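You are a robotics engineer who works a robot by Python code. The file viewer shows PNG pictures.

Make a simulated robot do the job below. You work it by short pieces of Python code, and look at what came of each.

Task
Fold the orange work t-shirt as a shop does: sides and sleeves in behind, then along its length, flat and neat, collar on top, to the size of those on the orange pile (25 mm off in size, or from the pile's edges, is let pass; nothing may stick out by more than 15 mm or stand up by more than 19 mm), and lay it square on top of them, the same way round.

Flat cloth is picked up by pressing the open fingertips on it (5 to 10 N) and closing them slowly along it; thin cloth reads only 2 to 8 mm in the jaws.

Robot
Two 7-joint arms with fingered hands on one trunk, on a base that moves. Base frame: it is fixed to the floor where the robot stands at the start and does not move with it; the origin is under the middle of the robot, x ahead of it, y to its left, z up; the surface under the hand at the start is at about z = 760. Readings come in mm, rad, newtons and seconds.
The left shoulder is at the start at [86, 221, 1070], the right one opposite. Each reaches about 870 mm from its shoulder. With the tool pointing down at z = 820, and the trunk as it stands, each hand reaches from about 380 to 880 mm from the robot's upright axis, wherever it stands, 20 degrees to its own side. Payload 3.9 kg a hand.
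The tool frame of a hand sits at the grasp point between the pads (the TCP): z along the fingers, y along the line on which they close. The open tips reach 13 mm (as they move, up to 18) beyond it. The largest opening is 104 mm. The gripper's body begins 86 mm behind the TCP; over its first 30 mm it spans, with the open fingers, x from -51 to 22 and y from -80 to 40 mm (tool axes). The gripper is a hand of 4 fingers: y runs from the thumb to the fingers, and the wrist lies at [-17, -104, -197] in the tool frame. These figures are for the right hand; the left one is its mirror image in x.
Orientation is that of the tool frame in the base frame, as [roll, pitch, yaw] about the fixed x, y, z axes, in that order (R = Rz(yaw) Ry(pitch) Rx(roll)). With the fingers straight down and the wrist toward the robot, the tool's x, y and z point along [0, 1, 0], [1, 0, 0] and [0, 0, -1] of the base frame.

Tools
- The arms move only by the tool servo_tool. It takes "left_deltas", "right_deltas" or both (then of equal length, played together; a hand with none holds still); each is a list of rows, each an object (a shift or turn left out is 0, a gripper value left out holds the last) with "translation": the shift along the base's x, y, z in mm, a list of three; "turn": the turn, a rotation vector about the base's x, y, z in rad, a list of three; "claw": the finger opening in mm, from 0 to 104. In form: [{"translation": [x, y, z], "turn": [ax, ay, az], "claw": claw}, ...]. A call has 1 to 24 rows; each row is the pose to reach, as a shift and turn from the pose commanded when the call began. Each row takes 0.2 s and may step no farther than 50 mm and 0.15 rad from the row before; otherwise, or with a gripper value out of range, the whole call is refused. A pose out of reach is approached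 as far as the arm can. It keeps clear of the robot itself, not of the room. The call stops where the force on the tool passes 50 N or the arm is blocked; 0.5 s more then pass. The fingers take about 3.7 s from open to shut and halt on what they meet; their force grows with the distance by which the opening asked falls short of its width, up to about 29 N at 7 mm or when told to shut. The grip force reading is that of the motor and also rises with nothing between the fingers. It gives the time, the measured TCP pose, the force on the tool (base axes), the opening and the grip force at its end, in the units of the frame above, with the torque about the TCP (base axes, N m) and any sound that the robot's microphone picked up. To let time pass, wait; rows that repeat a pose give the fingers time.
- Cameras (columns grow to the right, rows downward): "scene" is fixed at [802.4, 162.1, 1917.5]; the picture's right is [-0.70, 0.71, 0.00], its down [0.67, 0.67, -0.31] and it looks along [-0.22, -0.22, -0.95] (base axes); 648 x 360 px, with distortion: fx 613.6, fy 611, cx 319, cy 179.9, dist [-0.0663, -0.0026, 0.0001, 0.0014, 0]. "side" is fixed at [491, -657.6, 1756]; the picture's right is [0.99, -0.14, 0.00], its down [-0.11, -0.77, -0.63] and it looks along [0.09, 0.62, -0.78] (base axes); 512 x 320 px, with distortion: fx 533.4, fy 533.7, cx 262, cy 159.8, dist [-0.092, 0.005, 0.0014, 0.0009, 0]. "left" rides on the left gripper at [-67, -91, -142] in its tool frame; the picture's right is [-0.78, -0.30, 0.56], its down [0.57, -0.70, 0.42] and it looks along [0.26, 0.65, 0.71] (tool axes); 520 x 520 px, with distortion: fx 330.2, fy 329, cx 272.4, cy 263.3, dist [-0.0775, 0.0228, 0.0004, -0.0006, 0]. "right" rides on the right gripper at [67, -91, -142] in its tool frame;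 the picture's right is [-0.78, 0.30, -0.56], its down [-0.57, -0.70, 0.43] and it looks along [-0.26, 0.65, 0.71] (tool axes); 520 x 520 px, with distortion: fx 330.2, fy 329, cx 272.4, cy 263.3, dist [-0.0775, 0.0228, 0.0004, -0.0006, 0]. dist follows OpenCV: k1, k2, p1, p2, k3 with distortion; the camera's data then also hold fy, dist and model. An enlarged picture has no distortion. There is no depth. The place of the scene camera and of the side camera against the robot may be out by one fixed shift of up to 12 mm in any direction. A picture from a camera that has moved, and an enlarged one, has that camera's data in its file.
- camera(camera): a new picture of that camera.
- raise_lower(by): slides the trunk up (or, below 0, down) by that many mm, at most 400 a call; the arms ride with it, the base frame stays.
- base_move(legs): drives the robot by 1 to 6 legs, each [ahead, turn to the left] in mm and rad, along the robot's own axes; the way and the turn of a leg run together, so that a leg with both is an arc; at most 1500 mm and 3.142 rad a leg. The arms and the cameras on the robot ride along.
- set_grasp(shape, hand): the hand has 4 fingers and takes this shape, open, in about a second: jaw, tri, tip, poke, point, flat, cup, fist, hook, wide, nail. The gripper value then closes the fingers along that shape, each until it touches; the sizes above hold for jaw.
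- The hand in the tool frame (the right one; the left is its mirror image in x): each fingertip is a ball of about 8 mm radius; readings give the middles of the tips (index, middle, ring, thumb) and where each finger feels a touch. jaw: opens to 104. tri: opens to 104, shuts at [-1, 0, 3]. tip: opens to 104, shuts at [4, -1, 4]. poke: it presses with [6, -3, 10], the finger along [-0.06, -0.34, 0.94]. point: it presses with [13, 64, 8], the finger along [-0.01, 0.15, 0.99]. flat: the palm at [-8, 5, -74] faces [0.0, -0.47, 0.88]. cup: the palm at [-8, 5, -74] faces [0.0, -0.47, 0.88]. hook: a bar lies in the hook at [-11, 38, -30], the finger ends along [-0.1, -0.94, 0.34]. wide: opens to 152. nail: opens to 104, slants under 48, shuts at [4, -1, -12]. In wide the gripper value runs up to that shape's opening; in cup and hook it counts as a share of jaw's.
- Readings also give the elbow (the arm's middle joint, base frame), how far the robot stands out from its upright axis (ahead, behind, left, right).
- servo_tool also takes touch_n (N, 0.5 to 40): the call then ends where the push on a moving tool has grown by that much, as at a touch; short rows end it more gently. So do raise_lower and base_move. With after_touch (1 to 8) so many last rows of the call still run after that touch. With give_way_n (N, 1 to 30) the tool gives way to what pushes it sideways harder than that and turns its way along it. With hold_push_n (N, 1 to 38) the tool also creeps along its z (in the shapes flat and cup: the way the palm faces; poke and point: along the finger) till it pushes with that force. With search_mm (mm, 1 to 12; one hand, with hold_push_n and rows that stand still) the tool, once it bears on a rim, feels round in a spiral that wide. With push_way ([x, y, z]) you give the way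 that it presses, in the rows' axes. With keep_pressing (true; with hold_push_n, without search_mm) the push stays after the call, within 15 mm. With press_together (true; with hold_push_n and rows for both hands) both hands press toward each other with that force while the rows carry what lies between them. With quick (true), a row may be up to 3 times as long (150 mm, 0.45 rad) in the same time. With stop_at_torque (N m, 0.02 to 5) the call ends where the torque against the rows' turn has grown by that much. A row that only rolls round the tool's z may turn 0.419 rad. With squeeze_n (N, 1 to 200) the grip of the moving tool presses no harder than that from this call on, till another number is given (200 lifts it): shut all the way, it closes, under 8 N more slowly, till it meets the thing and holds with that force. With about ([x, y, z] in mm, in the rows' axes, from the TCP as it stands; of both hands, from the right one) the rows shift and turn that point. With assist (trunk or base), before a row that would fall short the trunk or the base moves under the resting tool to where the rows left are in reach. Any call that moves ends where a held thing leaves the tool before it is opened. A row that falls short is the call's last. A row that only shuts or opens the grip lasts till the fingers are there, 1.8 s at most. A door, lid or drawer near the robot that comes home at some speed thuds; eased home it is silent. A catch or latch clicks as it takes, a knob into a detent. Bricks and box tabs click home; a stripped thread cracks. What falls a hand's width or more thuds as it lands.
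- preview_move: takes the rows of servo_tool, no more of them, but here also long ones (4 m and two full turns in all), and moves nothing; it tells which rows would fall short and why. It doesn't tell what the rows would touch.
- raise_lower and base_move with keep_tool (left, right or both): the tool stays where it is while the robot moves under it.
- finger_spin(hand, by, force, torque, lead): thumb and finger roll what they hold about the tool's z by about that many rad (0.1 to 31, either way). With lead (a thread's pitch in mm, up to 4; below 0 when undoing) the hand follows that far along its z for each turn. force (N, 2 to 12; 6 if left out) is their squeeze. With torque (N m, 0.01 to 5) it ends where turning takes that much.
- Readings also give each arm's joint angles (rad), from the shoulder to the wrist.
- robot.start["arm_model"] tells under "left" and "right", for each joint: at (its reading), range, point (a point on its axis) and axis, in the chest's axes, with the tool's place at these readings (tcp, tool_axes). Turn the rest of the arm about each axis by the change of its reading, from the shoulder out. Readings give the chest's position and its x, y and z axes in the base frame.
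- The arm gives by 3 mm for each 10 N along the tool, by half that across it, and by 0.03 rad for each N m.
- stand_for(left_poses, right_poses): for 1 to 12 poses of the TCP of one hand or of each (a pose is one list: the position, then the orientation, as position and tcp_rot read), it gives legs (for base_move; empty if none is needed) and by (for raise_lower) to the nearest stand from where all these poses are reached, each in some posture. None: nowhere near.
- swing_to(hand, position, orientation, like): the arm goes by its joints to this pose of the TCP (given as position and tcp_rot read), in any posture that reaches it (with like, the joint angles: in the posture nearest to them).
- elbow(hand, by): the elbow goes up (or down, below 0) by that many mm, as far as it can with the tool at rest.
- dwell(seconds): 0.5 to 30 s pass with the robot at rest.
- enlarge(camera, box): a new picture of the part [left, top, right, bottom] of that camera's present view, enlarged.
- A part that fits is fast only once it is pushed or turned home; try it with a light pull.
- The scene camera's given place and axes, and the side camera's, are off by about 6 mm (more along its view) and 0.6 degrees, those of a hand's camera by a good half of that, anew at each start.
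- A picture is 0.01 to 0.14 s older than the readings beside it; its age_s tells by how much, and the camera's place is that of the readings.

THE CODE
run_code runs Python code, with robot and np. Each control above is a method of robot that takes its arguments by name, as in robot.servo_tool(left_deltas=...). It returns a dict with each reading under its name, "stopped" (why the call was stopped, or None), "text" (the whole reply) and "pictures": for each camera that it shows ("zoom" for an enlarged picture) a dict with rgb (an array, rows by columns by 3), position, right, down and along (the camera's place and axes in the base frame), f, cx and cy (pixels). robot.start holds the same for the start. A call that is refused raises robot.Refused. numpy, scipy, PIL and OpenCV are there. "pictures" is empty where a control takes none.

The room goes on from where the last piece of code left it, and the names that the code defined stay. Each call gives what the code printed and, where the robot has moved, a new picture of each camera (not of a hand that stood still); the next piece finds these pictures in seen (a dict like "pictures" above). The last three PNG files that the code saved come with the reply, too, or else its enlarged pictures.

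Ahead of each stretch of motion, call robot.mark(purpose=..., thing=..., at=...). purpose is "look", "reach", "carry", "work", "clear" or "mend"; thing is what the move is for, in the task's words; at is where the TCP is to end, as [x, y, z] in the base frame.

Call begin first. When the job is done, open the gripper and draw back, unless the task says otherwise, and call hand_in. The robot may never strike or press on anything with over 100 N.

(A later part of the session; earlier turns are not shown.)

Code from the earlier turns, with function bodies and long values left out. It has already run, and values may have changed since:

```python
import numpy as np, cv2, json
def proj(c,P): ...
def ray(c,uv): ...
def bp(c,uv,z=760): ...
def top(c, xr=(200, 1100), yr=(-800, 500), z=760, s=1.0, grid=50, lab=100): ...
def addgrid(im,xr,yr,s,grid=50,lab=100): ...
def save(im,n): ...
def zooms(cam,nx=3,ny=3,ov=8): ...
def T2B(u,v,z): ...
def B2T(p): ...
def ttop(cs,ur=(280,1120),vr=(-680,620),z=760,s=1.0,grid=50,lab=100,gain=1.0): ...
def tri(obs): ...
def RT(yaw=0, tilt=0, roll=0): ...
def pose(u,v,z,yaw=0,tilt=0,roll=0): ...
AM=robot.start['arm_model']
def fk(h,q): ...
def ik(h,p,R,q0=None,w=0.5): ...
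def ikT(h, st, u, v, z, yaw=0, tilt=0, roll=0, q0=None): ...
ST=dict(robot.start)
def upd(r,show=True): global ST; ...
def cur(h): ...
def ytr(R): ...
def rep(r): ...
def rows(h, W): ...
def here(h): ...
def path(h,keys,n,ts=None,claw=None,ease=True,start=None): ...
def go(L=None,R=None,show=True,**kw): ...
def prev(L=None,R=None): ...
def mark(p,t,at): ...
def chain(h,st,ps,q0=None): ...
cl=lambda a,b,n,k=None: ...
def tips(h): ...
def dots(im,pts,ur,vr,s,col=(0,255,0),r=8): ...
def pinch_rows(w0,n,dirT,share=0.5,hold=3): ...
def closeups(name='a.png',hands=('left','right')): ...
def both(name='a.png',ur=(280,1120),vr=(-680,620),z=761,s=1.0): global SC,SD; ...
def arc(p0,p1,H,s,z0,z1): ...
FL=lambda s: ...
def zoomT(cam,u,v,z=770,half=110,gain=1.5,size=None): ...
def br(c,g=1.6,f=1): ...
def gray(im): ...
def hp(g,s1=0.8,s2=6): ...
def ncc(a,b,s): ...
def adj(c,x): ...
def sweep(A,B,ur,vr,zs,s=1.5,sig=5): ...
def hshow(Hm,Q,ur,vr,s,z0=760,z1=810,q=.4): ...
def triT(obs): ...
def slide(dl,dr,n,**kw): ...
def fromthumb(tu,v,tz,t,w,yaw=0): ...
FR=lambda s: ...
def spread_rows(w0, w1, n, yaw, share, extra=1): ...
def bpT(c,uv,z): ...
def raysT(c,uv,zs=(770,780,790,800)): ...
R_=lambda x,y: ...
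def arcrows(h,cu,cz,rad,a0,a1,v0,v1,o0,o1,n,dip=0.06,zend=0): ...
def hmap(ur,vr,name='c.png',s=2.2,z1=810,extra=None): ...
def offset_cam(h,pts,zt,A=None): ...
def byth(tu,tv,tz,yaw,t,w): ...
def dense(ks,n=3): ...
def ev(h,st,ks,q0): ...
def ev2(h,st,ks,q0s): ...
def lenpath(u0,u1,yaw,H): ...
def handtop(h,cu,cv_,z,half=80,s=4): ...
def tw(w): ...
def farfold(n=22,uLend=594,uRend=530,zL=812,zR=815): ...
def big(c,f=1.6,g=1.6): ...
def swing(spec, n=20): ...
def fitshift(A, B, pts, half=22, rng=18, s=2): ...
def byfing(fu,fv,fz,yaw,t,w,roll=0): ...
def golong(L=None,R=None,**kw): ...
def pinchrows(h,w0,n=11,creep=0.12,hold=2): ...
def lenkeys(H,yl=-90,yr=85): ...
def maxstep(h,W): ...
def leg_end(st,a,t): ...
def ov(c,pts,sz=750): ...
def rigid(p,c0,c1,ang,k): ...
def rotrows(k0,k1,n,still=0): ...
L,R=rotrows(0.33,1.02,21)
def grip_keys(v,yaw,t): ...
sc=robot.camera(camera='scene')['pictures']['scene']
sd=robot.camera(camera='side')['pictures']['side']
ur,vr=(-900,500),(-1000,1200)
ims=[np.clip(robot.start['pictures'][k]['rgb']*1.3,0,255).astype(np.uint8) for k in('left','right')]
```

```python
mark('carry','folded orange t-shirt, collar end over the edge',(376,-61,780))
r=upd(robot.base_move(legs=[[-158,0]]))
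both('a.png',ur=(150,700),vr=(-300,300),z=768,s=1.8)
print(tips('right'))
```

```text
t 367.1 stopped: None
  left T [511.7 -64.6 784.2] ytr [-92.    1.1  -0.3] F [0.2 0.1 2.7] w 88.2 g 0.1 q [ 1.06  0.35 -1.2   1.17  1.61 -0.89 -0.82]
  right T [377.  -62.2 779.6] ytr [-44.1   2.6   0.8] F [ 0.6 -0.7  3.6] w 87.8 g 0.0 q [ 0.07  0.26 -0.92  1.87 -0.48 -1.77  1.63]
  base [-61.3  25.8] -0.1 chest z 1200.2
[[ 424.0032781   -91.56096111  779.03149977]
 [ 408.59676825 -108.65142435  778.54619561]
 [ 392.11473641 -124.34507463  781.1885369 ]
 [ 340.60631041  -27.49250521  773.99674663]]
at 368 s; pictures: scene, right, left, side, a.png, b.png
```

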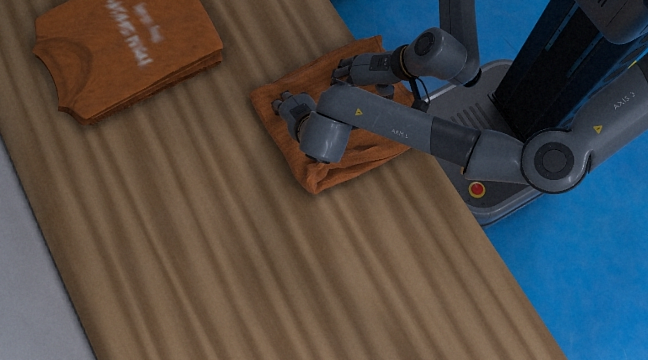

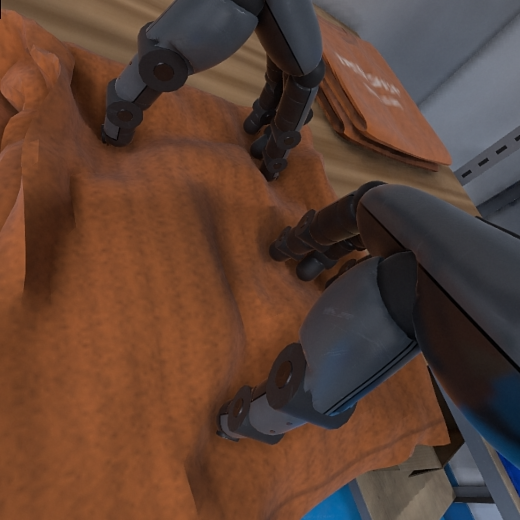

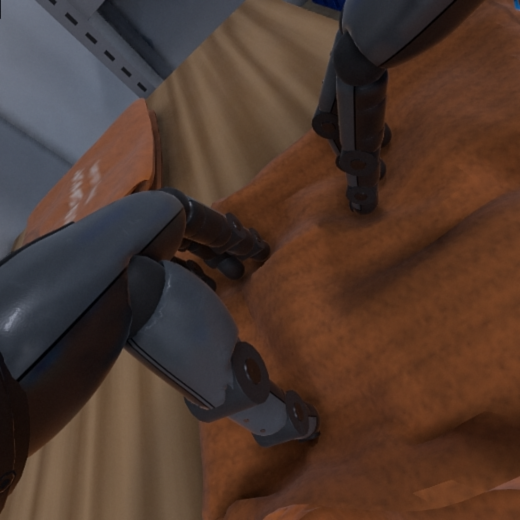

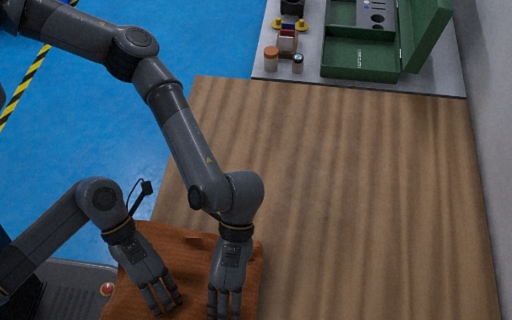

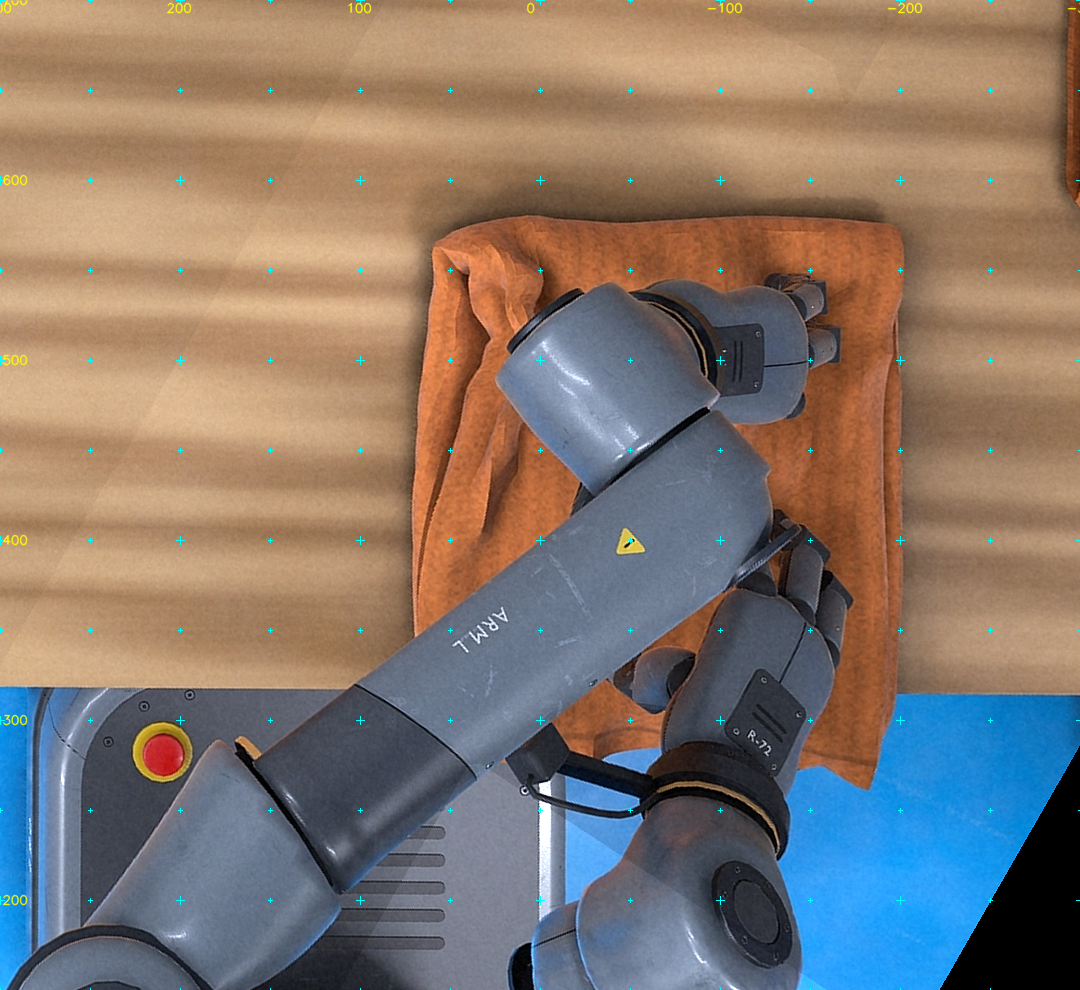

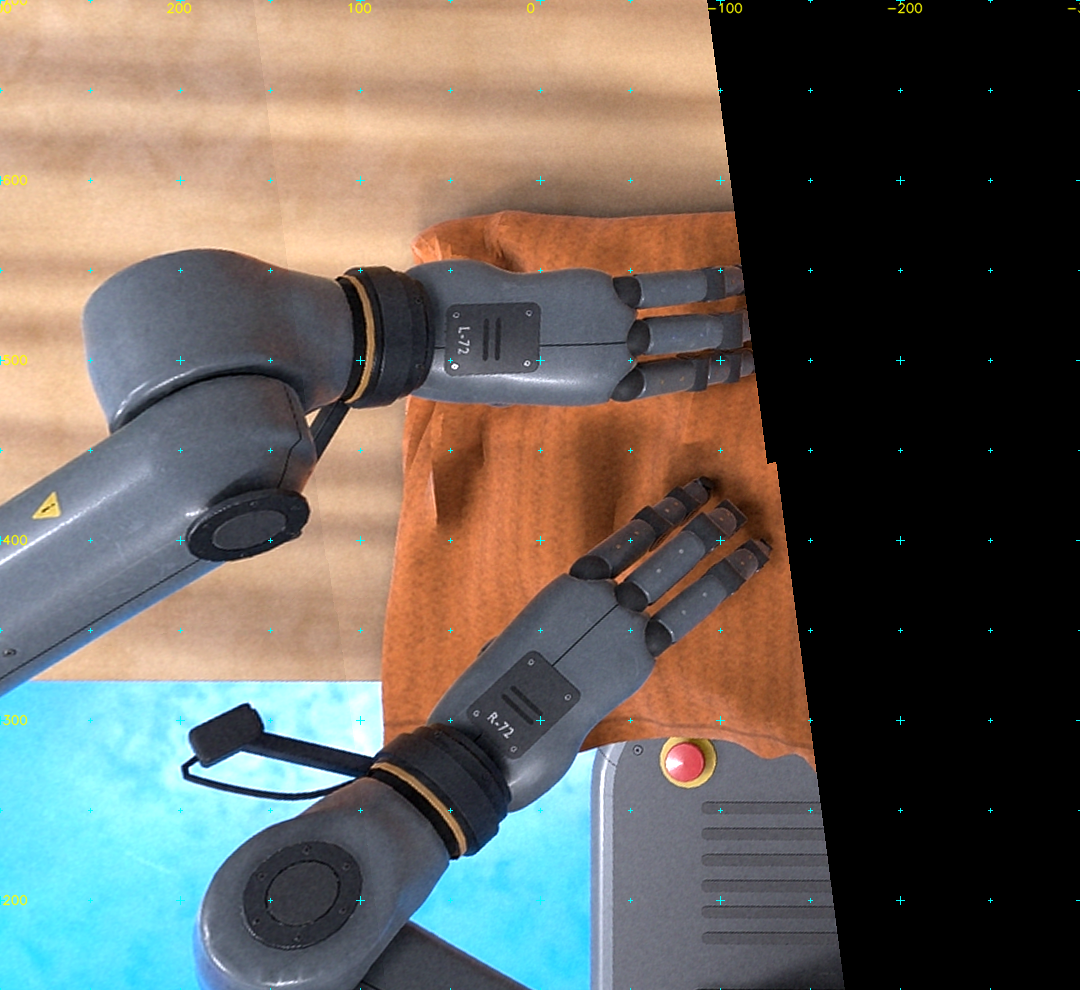

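```python
mark('clear','folded orange t-shirt',(470,90,880))
KL=[(511,-63,822,-91,1,0),(490,20,870,-60,3,0),(460,95,885,-30,5,0)]
KR=[(377,-63,817,-43,3,0),(375,-110,865,-22,6,0),(370,-165,885,0,12,0)]
ts=np.array([0.25,0.62,1.0])
L=path('left',KL,17,ts=ts,claw=[None]*5+[96]*12);R=path('right',KR,17,ts=ts,claw=[None]*5+[96]*12)
print(maxstep('left',L),maxstep('right',R))
r=prev(L,R)
if 'every row is in reach' in r['text']:
    r=go(L,R)
    both('a.png',ur=(200,650),vr=(-280,200),z=775,s=2.2)
```

```text
(np.float64(24.460424176256907), 0.142146309316634) (np.float64(15.608486453868444), 0.09589933093520604)
every row is in reach
left fingertips at the last pose, as now bent (base frame): [[500.0, -78.0, 886.0], [517.0, -63.0, 886.0], [532.0, -46.0, 889.0], [431.0, 7.0, 878.0]]
right fingertips at the last pose, as now bent (base frame): [[368.0, -259.0, 892.0], [362.0, -281.0, 892.0], [355.0, -303.0, 895.0], [266.0, -243.0, 871.0]]
t 371.9 stopped: None
  left T [459.7  95.3 884.7] ytr [-30.    4.9   0.2] F [-0.4 -0.   0.1] w 94.3 g 0.1 q [ 0.62  1.   -1.05  2.17  0.46 -0.98  0.88]
  right T [ 370.1 -165.   885.2] ytr [ 0.1 11.9  0.1] F [ 0.4 -0.9  0. ] w 95.4 g 0.0 q [-0.22  0.93 -0.6   2.47 -0.15 -1.16  1.06]
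  base [-61.2  25.9] -0.1 chest z 1200.6
   left joints allow a turn about the tool's z of [3.84, -1.396]
   right joints allow a turn about the tool's z of [1.571, -5.236]
at 372 s; pictures: scene, right, left, side, a.png, b.png
```

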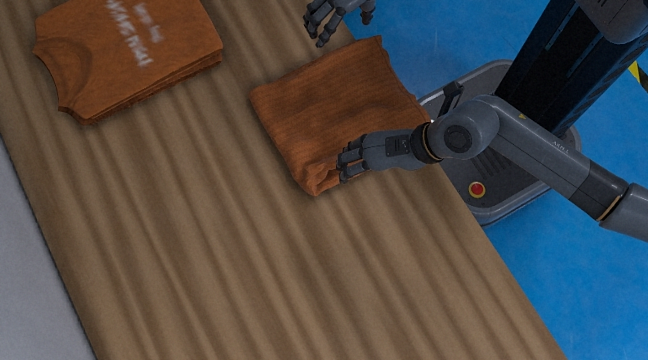

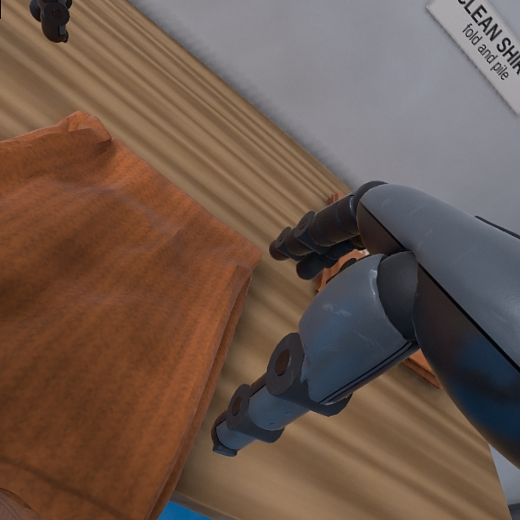

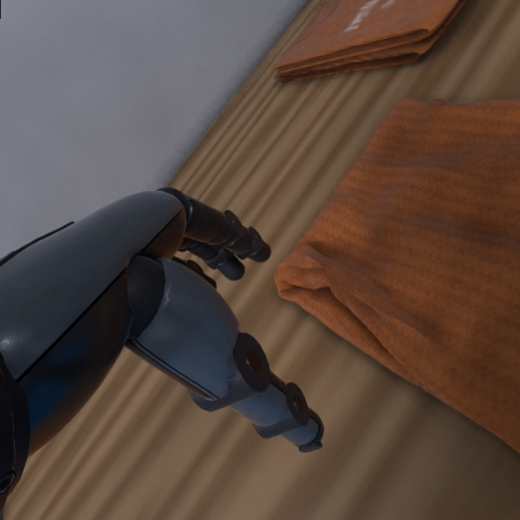

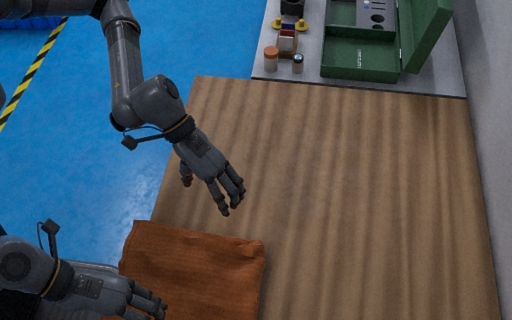

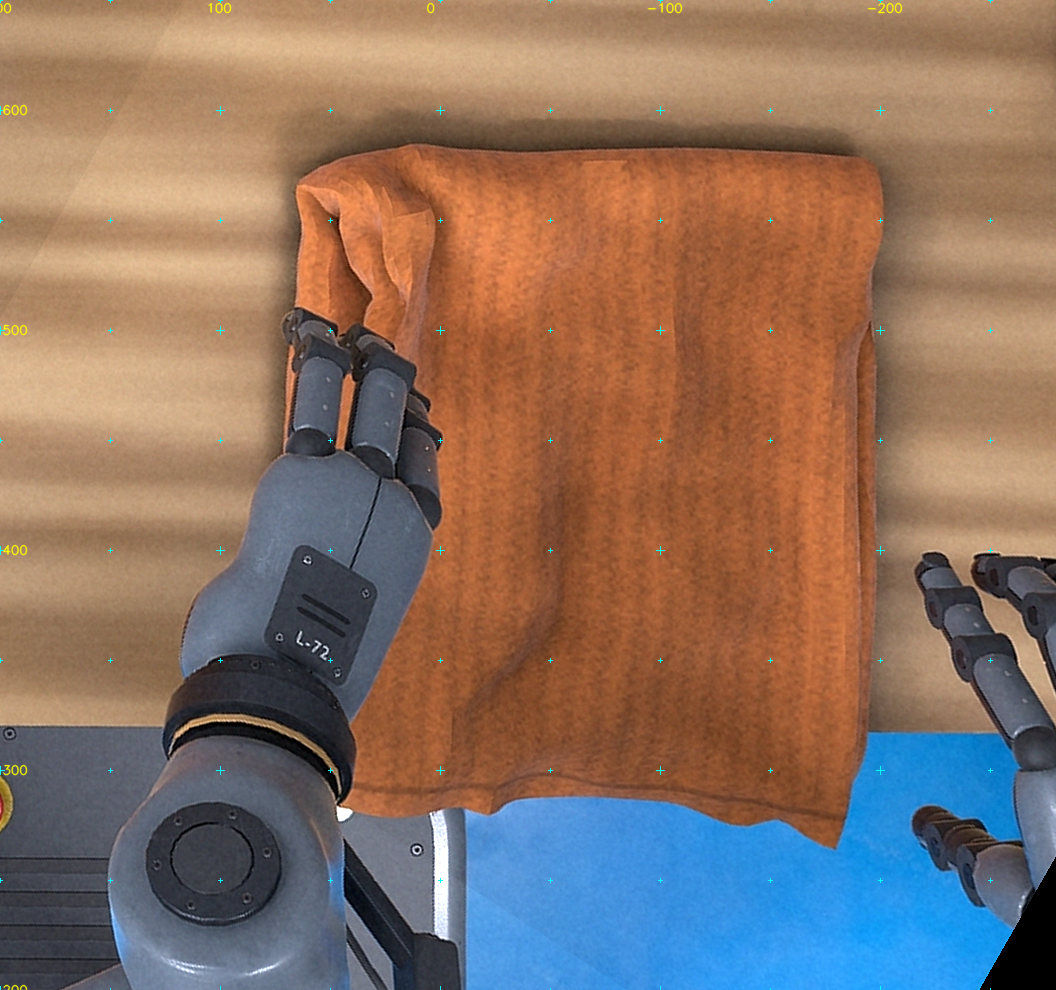

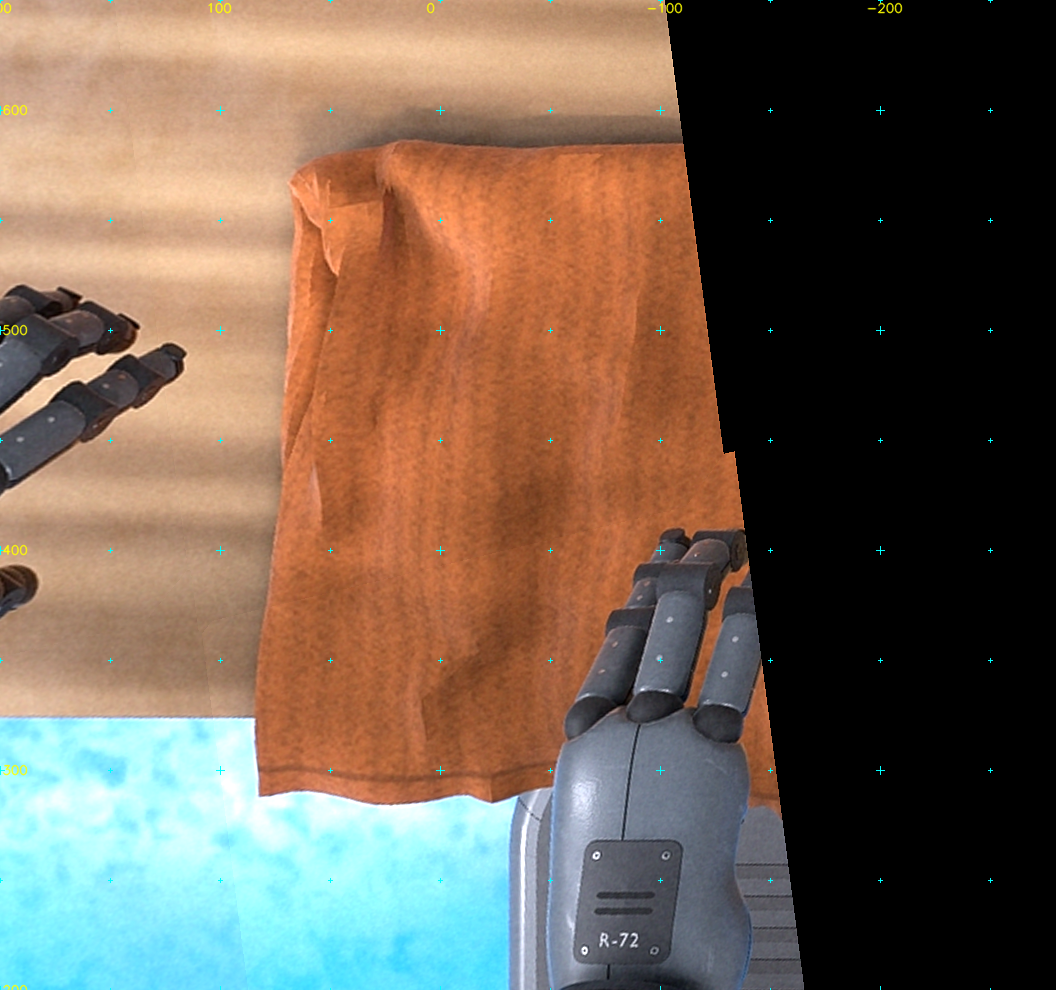

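```python
Hm,Q=hmap((270,610),(-110,100),'c.png',s=2.4,z1=815)
b=zoomT('left',520,35,z=785,half=75)['rgb'];c=zoomT('right',520,35,z=785,half=75)['rgb']
save(np.clip(np.hstack([cv2.resize(b,(750,750)),cv2.resize(c,(750,750))])*2.0,0,255).astype(np.uint8),'a.png')
```

```text
at 372 s; pictures: c.png, a.png
```

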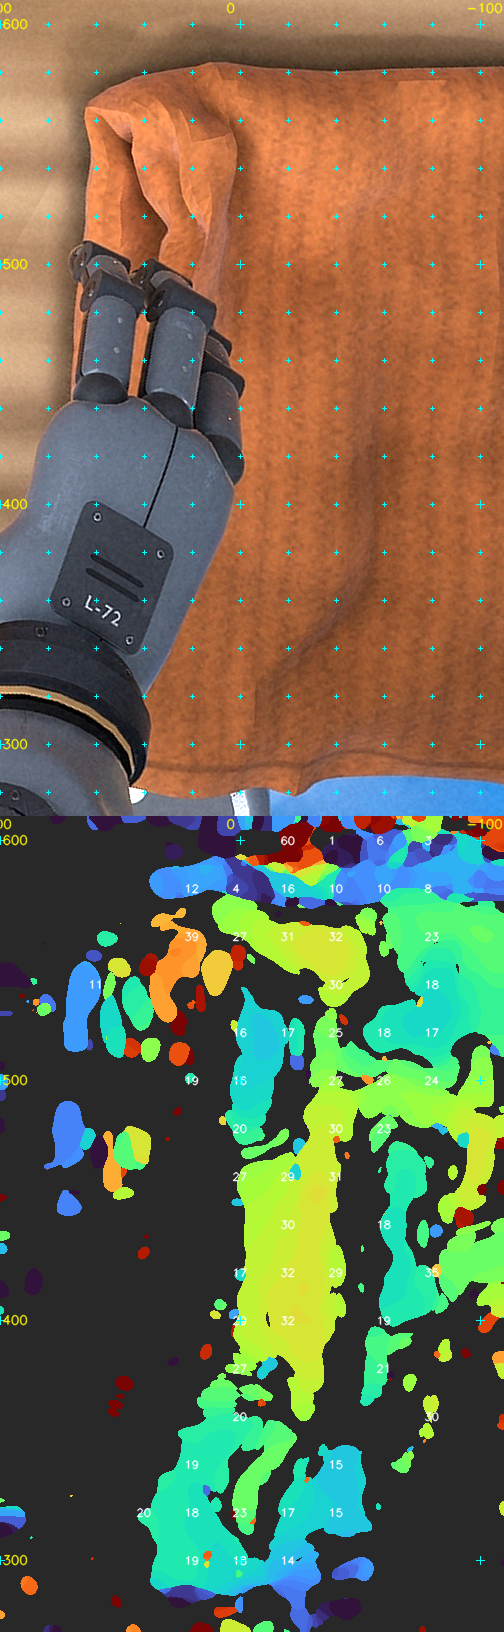

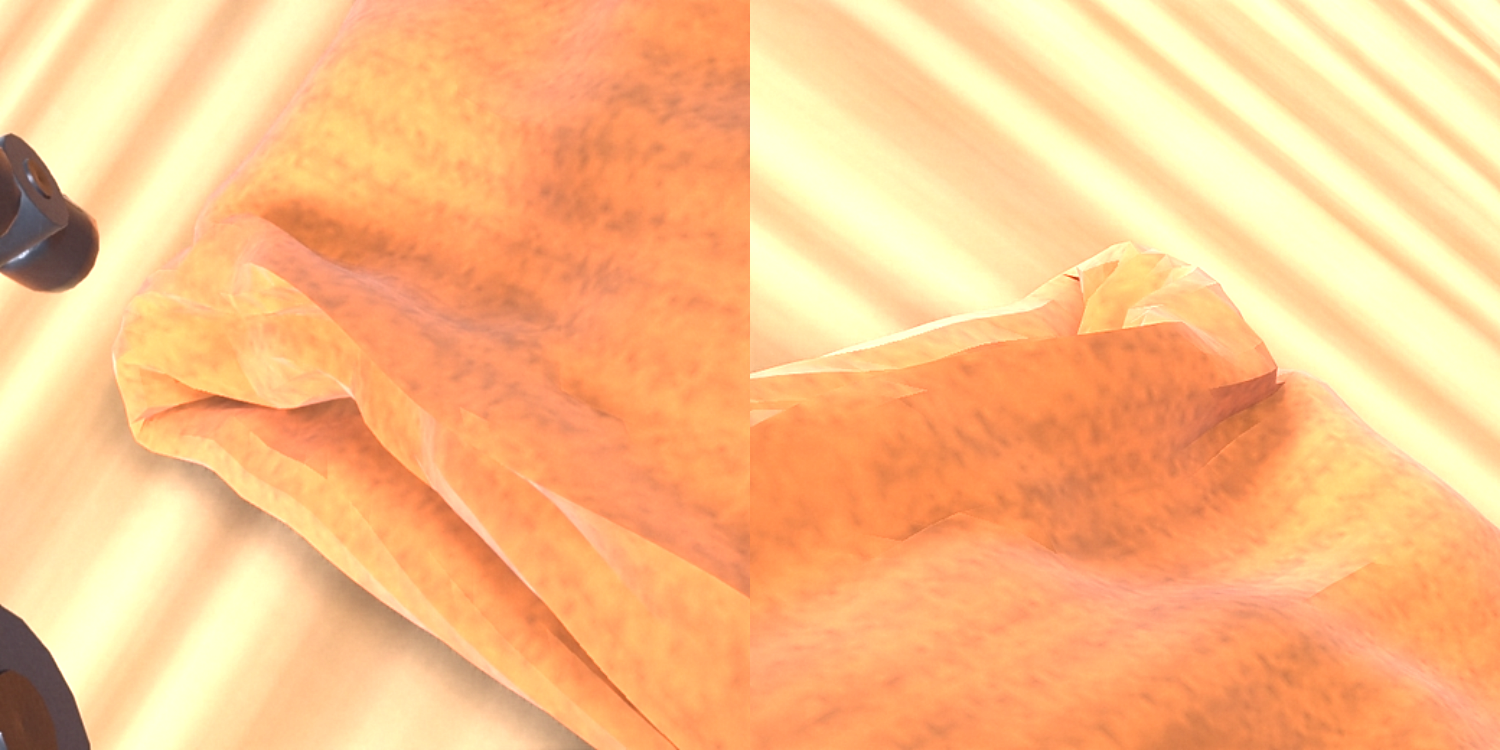

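```python
mark('mend','puckered corner of the folded orange t-shirt',(522,85,812))
KL=[byfing(515,15,850,-62,-8,85),byfing(520,-8,815,-85,-18,80),byfing(521,-7,793,-88,-20,78),byfing(522,15,792.5,-88,-20,78),byfing(523,38,794,-88,-20,78)]
L=path('left',KL,20,ts=np.array([0.3,0.56,0.72,0.86,1.0]),claw=list(np.interp(np.arange(20),[0,9],[94,78])))
print(maxstep('left',L))
r=prev(L,None)
if 'every row is in reach' in r['text']:
    r=go(L,None)
    both('a.png',ur=(350,650),vr=(-150,150),z=780,s=3);closeups('c.png',hands=('left',))
```

```text
(np.float64(11.754868375715398), 0.1254242919362246)
every row is in reach
left fingertips at the last pose, as now bent (base frame): [[501.0, -106.0, 792.0], [524.0, -112.0, 791.0], [546.0, -119.0, 794.0], [537.0, -7.0, 832.0]]
t 376.2 stopped: None
  left T [521.8  81.  814.5] ytr [-87.9 -19.9  -0.1] F [ 0.   0.  -0.8] w 76.7 g 0.0 q [ 1.12  0.63 -1.28  1.42  1.45 -1.12 -0.58]
  right T [ 369.9 -164.8  885.3] ytr [ 0.1 11.9 -0. ] F [ 0.2 -0.6  0.1] w 95.4 g 0.3 q [-0.22  0.93 -0.6   2.48 -0.15 -1.16  1.06]
  base [-61.2  25.9] -0.1 chest z 1200.1
   left joints allow a turn about the tool's z of [0.873, -2.618]
at 376 s; pictures: scene, left, side, a.png, b.png, c.png
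```

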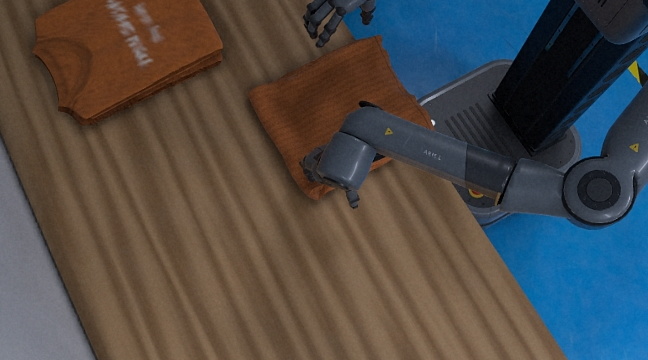

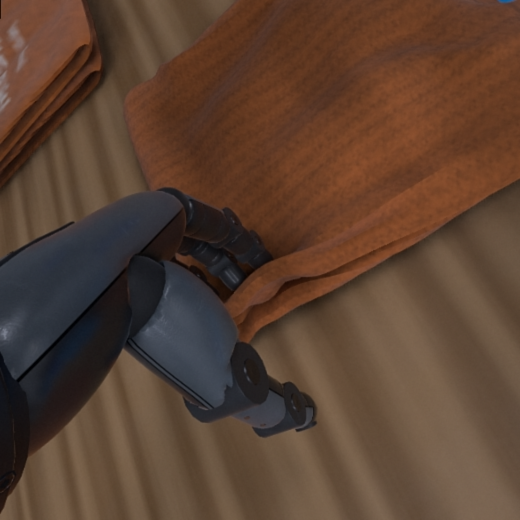

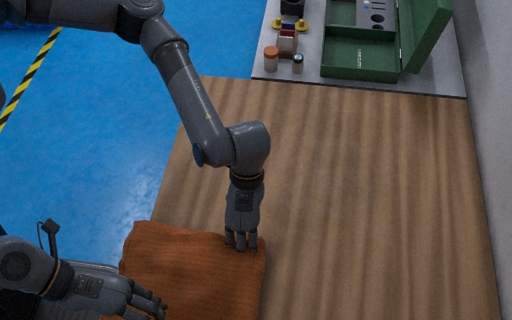

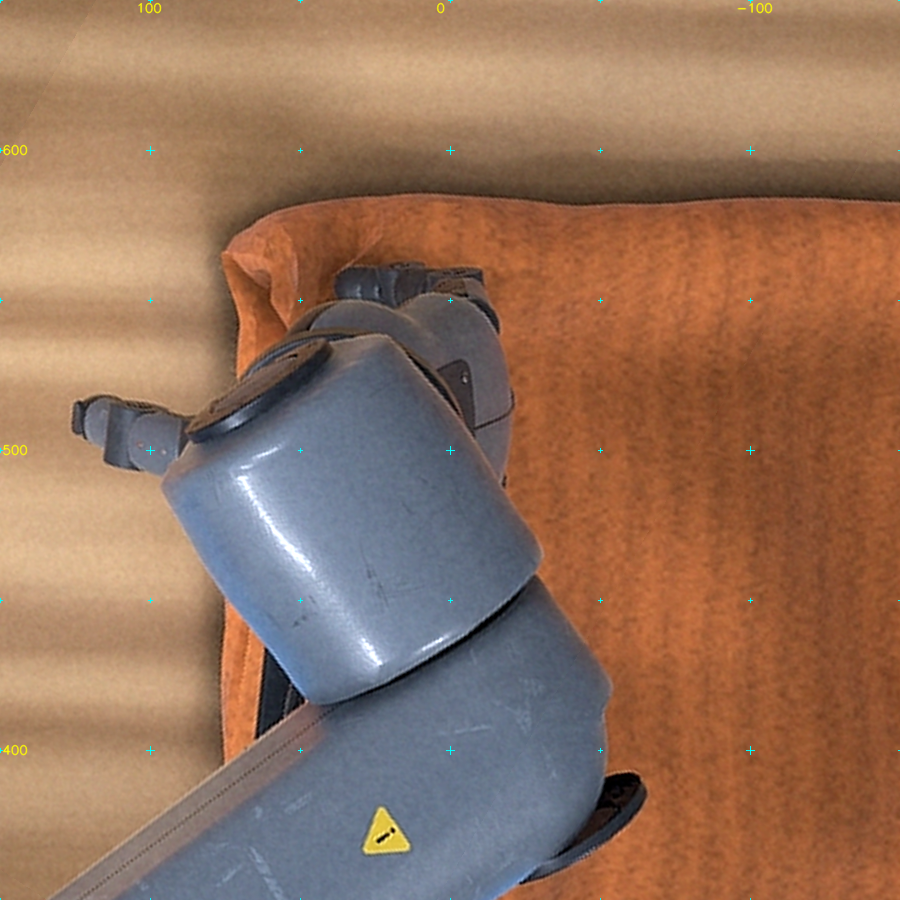

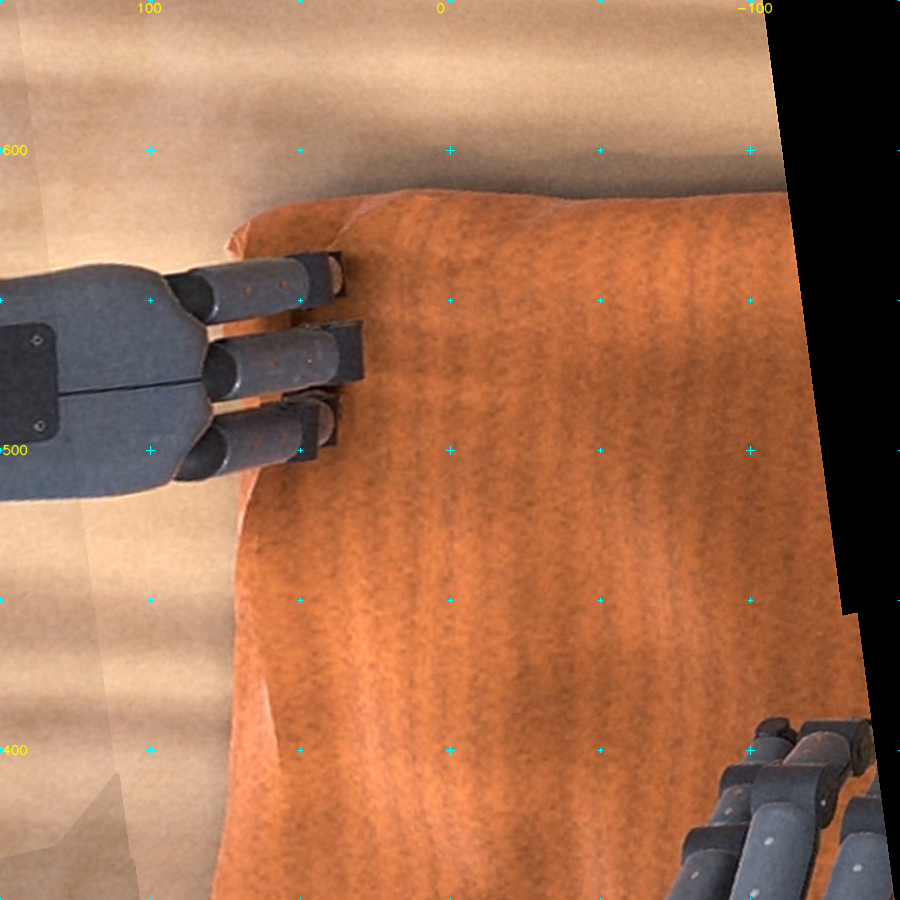

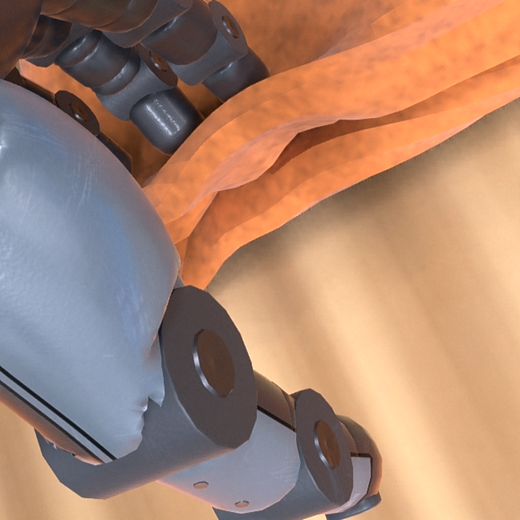

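```python
KL=[byfing(524,52,796,-88,-20,78),byfing(524,68,801,-88,-20,78),byfing(523,88,812,-86,-19,78),byfing(505,115,845,-70,-12,82)]
L=path('left',KL,11,ts=np.array([0.22,0.45,0.68,1.0]))
print(maxstep('left',L))
r=go(L,None)
both('a.png',ur=(250,650),vr=(-250,150),z=780,s=2.4);
b=zoomT('left',520,40,z=785,half=75)['rgb'];c=zoomT('right',520,40,z=785,half=75)['rgb']
save(np.clip(np.hstack([cv2.resize(b,(650,650)),cv2.resize(c,(650,650))])*1.6,0,255).astype(np.uint8),'c.png')
```

```text
(np.float64(14.625512266528334), 0.09242582011520603)
t 379.0 stopped: None
  left T [488.3 159.5 858.8] ytr [-69.9 -12.    0. ] F [ 0.4  0.5 -0.5] w 76.7 g 0.0 q [ 0.98  1.04 -1.18  1.84  1.44 -0.98 -0.28]
  right T [ 369.8 -164.8  885.3] ytr [ 0.1 11.9 -0. ] F [ 0.  -0.5  0.2] w 95.4 g 0.1 q [-0.22  0.93 -0.6   2.48 -0.15 -1.16  1.06]
  base [-61.2  25.9] -0.1 chest z 1200.3
   left joints allow a turn about the tool's z of [2.793, -2.967]
at 379 s; pictures: scene, left, side, a.png, b.png, c.png
```

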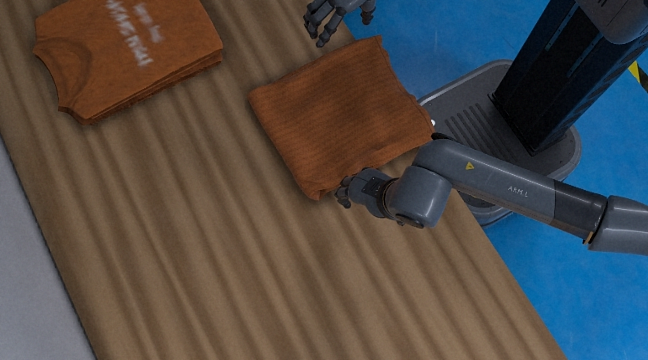

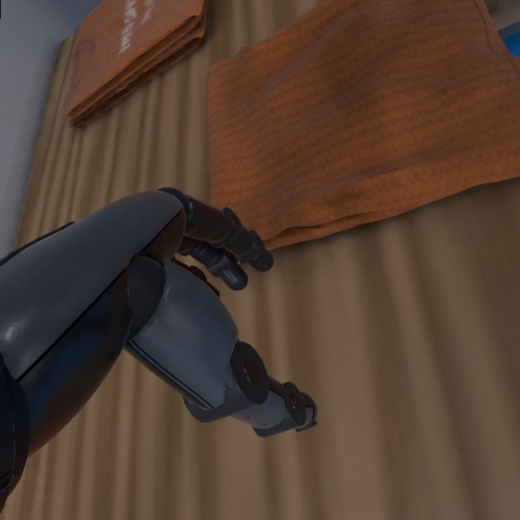

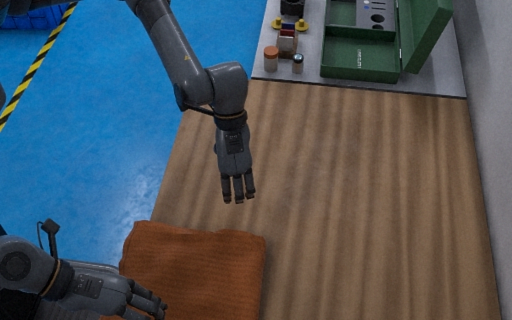

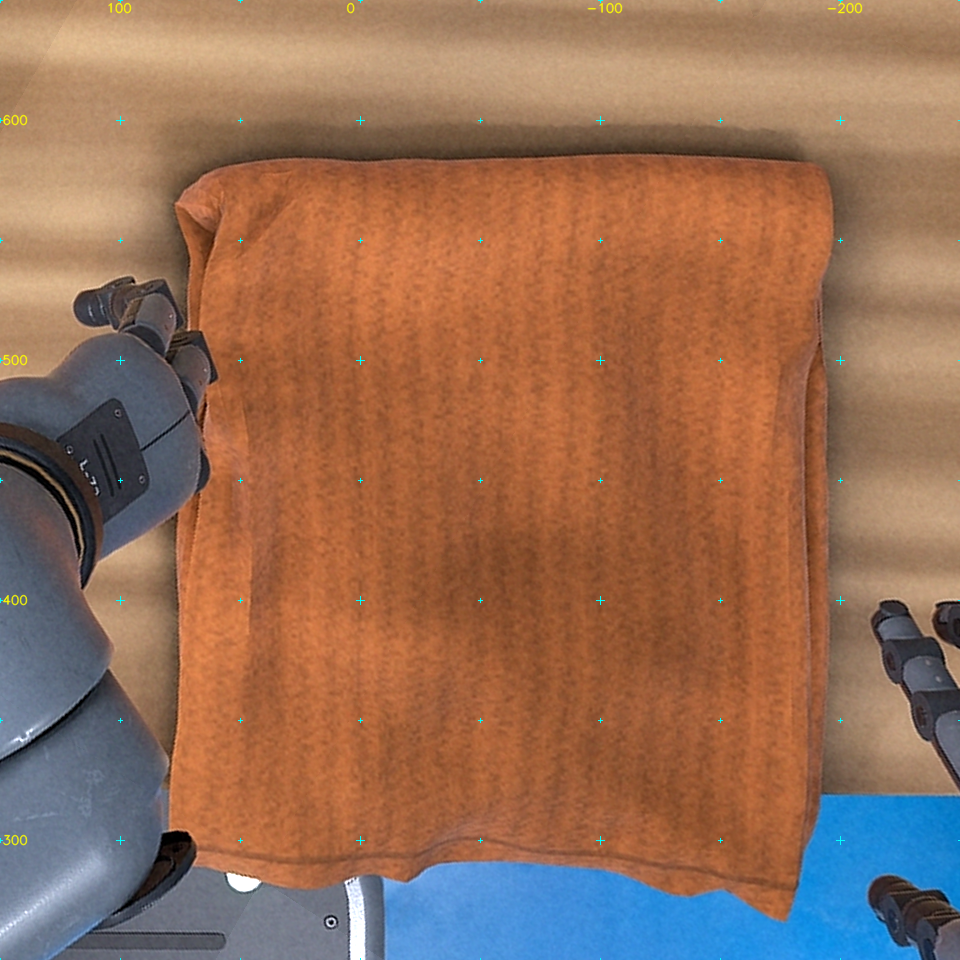

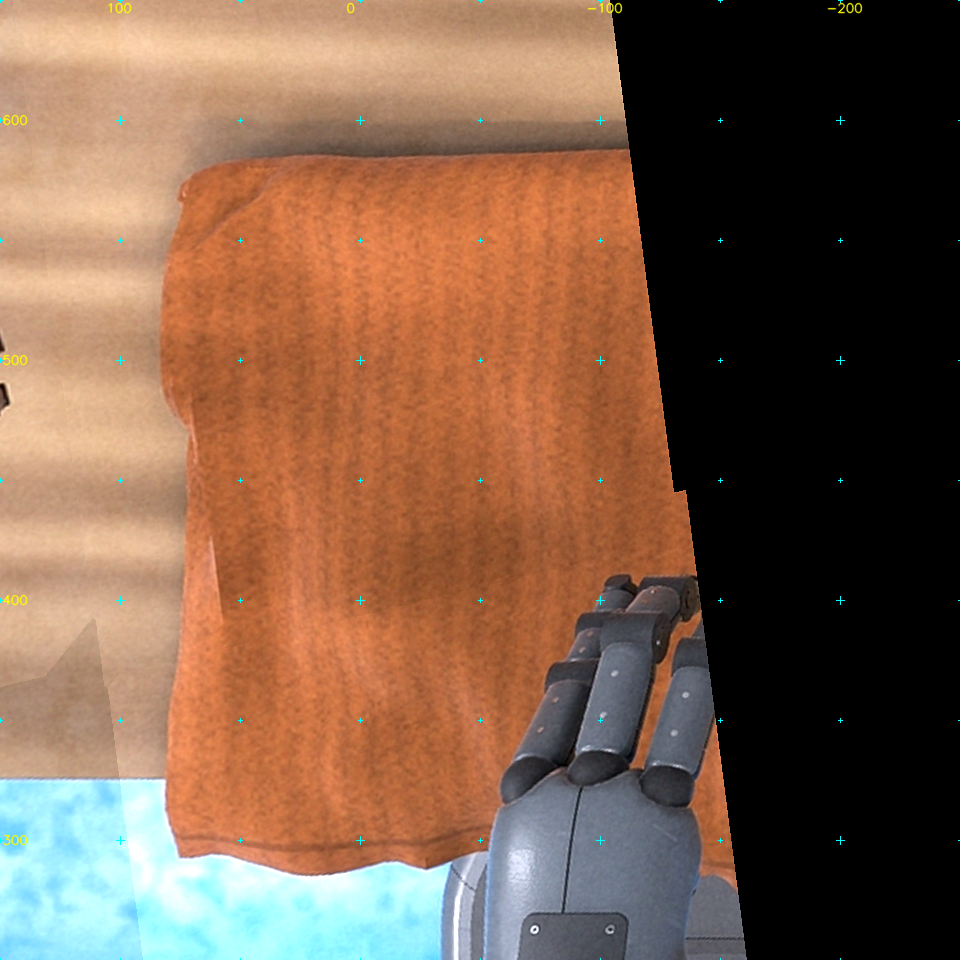

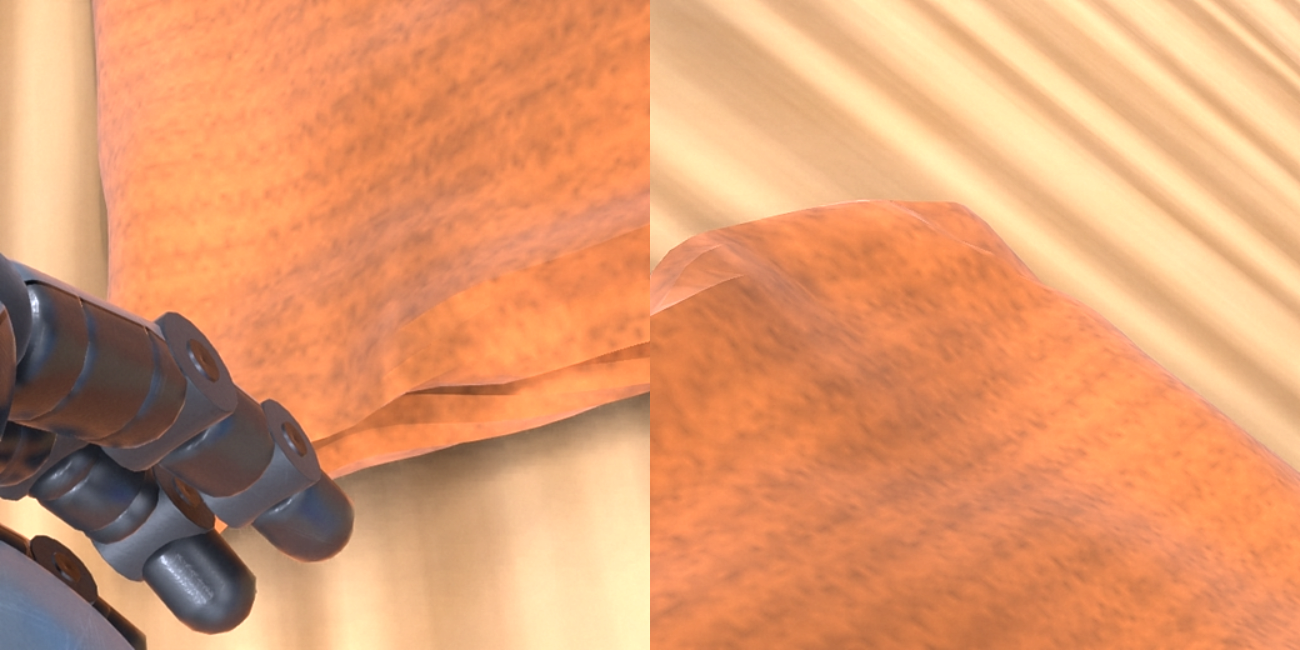

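```python
Hm,Q=hmap((260,610),(-110,100),'c.png',s=2.4,z1=815)
st=(-61.2,25.9,-0.1,1200)
for legs in ([(-150,0)],[(-75,0.35),(-75,-0.35)],[(-80,0.6),(-80,-0.6)],[(-150,0.0),(0,-0.17)]):
    s=st
    for a,t in legs:s=leg_end(s,a,t)
    print(legs,np.round(s))
    for cz in(1200,1130,1080):
      out=[]
      for h,v in(('left',48),('right',-152)):
        du,dv=s[0]-st[0],s[1]-st[1];h0=here(h)+np.array([du,dv,cz-1200,0,0,0])
        ks=[h0,(235,v,860,0,35,0),(195,v,780,0,70,0),(215,v,728,0,82,0),(298,v,728,0,82,0),(303,v,765,0,82,0),(345,v,900,0,60,0),(430,v,1100,0,20,0)]
        o=chain(h,(s[0],s[1],s[2],cz),dense(ks,4))
        out.append((round(float(max(x[0] for x in o)),1),[round(float(x[1]),2) for x in o[::4]],np.round(o[20][2],1).tolist(),np.round(o[20][3][3]).tolist()))
      print('  ',cz,out)
```

```text
[(-150, 0)] [-211.   26.   -0. 1200.]
   1200 [(0.0, [0.67, 0.5, 0.55, 0.31, 0.25, 0.41, 0.85, 0.4], [0.3, 0.2, -1.2, 0.8, -1.9, -1.5, 2.6], [-37.0, 272.0, 928.0]), (0.0, [0.05, 0.33, 0.38, 0.14, 0.07, 0.16, 0.71, 0.43], [0.0, 0.5, -0.8, 1.0, -2.2, -1.4, 2.8], [-105.0, -306.0, 933.0])]
   1130 [(0.0, [0.67, 0.31, 0.52, 0.35, 0.45, 0.5, 0.65, 0.29], [0.3, 0.4, -1.3, 1.2, -1.7, -1.5, 2.4], [-27.0, 327.0, 873.0]), (0.0, [0.05, 0.11, 0.5, 0.28, 0.23, 0.3, 0.52, 0.46], [-0.1, 0.6, -0.7, 1.4, -2.2, -1.2, 2.7], [-136.0, -340.0, 877.0])]
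   1080 [(0.0, [0.67, 0.19, 0.46, 0.33, 0.44, 0.48, 0.52, 0.24], [0.4, 0.5, -1.4, 1.4, -1.6, -1.5, 2.2], [-6.0, 354.0, 842.0]), (25.2, [0.05, 0.05, 0.53, 0.33, 0.3, 0.36, 0.39, 0.37], [-0.1, 0.6, -0.6, 1.6, -2.2, -1.1, 2.6], [-161.0, -348.0, 832.0])]
[(-75, 0.35), (-75, -0.35)] [-208.    0.   -0. 1200.]
   1200 [(0.0, [0.67, 0.45, 0.59, 0.34, 0.25, 0.4, 0.8, 0.4], [0.3, 0.3, -1.1, 0.8, -1.9, -1.5, 2.6], [-47.0, 268.0, 927.0]), (0.0, [0.05, 0.34, 0.45, 0.2, 0.12, 0.22, 0.71, 0.44], [0.1, 0.4, -0.8, 1.0, -2.2, -1.4, 2.8], [-96.0, -323.0, 930.0])]
   1130 [(0.0, [0.67, 0.25, 0.57, 0.39, 0.49, 0.54, 0.6, 0.3], [0.3, 0.5, -1.2, 1.2, -1.8, -1.5, 2.4], [-41.0, 321.0, 873.0]), (0.0, [0.05, 0.12, 0.59, 0.36, 0.3, 0.38, 0.51, 0.4], [-0.0, 0.6, -0.8, 1.4, -2.1, -1.2, 2.6], [-120.0, -362.0, 875.0])]
   1080 [(0.0, [0.67, 0.13, 0.52, 0.38, 0.49, 0.53, 0.47, 0.25], [0.4, 0.6, -1.3, 1.4, -1.7, -1.5, 2.3], [-23.0, 348.0, 842.0]), (16.8, [0.05, 0.05, 0.05, 0.06, 0.06, 0.05, 0.12, 0.23], [-0.5, -0.4, -0.2, 1.6, -0.4, 0.8, 0.0], [-221.0, -115.0, 822.0])]
[(-80, 0.6), (-80, -0.6)] [-212.  -20.   -0. 1200.]
   1200 [(0.0, [0.67, 0.42, 0.63, 0.35, 0.23, 0.37, 0.79, 0.43], [0.2, 0.3, -1.1, 0.9, -2.0, -1.5, 2.6], [-58.0, 260.0, 927.0]), (0.0, [0.05, 0.36, 0.5, 0.24, 0.15, 0.26, 0.73, 0.48], [0.1, 0.4, -0.9, 1.0, -2.2, -1.4, 2.7], [-89.0, -333.0, 929.0])]
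   1130 [(0.0, [0.67, 0.22, 0.62, 0.43, 0.48, 0.58, 0.58, 0.32], [0.2, 0.5, -1.2, 1.3, -1.8, -1.4, 2.4], [-55.0, 312.0, 874.0]), (0.0, [0.05, 0.15, 0.65, 0.41, 0.35, 0.42, 0.53, 0.38], [0.0, 0.5, -0.9, 1.3, -2.1, -1.3, 2.6], [-109.0, -375.0, 873.0])]
   1080 [(0.0, [0.67, 0.1, 0.58, 0.43, 0.53, 0.57, 0.45, 0.28], [0.3, 0.6, -1.2, 1.5, -1.7, -1.4, 2.3], [-40.0, 340.0, 843.0]), (5.8, [0.05, 0.05, 0.05, 0.06, 0.05, 0.05, 0.05, 0.18], [-0.5, -0.4, -0.2, 1.6, -0.3, 0.8, -0.1], [-224.0, -135.0, 822.0])]
[(-150, 0.0), (0, -0.17)] [-211.   26.  -10. 1200.]
   1200 [(0.0, [0.52, 0.41, 0.49, 0.27, 0.33, 0.42, 0.74, 0.33], [0.2, 0.3, -1.1, 0.9, -1.9, -1.6, 2.5], [-22.0, 284.0, 925.0]), (0.0, [0.14, 0.39, 0.41, 0.15, 0.05, 0.17, 0.81, 0.57], [0.3, 0.4, -1.1, 0.9, -2.1, -1.4, 2.8], [-98.0, -305.0, 939.0])]
   1130 [(0.0, [0.52, 0.21, 0.45, 0.29, 0.4, 0.44, 0.53, 0.21], [0.2, 0.5, -1.2, 1.3, -1.7, -1.6, 2.3], [-6.0, 335.0, 875.0]), (0.0, [0.14, 0.18, 0.56, 0.31, 0.24, 0.32, 0.61, 0.57], [0.2, 0.6, -1.0, 1.3, -2.1, -1.2, 2.7], [-131.0, -344.0, 879.0])]
   1080 [(0.1, [0.52, 0.17, 0.63, 0.63, 0.61, 0.69, 0.46, 0.14], [-0.1, 0.4, -0.7, 1.5, -2.1, -1.2, 2.3], [-91.0, 329.0, 806.0]), (0.0, [0.14, 0.06, 0.59, 0.41, 0.35, 0.42, 0.49, 0.49], [0.2, 0.6, -0.9, 1.5, -2.0, -1.1, 2.6], [-144.0, -365.0, 839.0])]
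at 379 s; pictures: c.png
```

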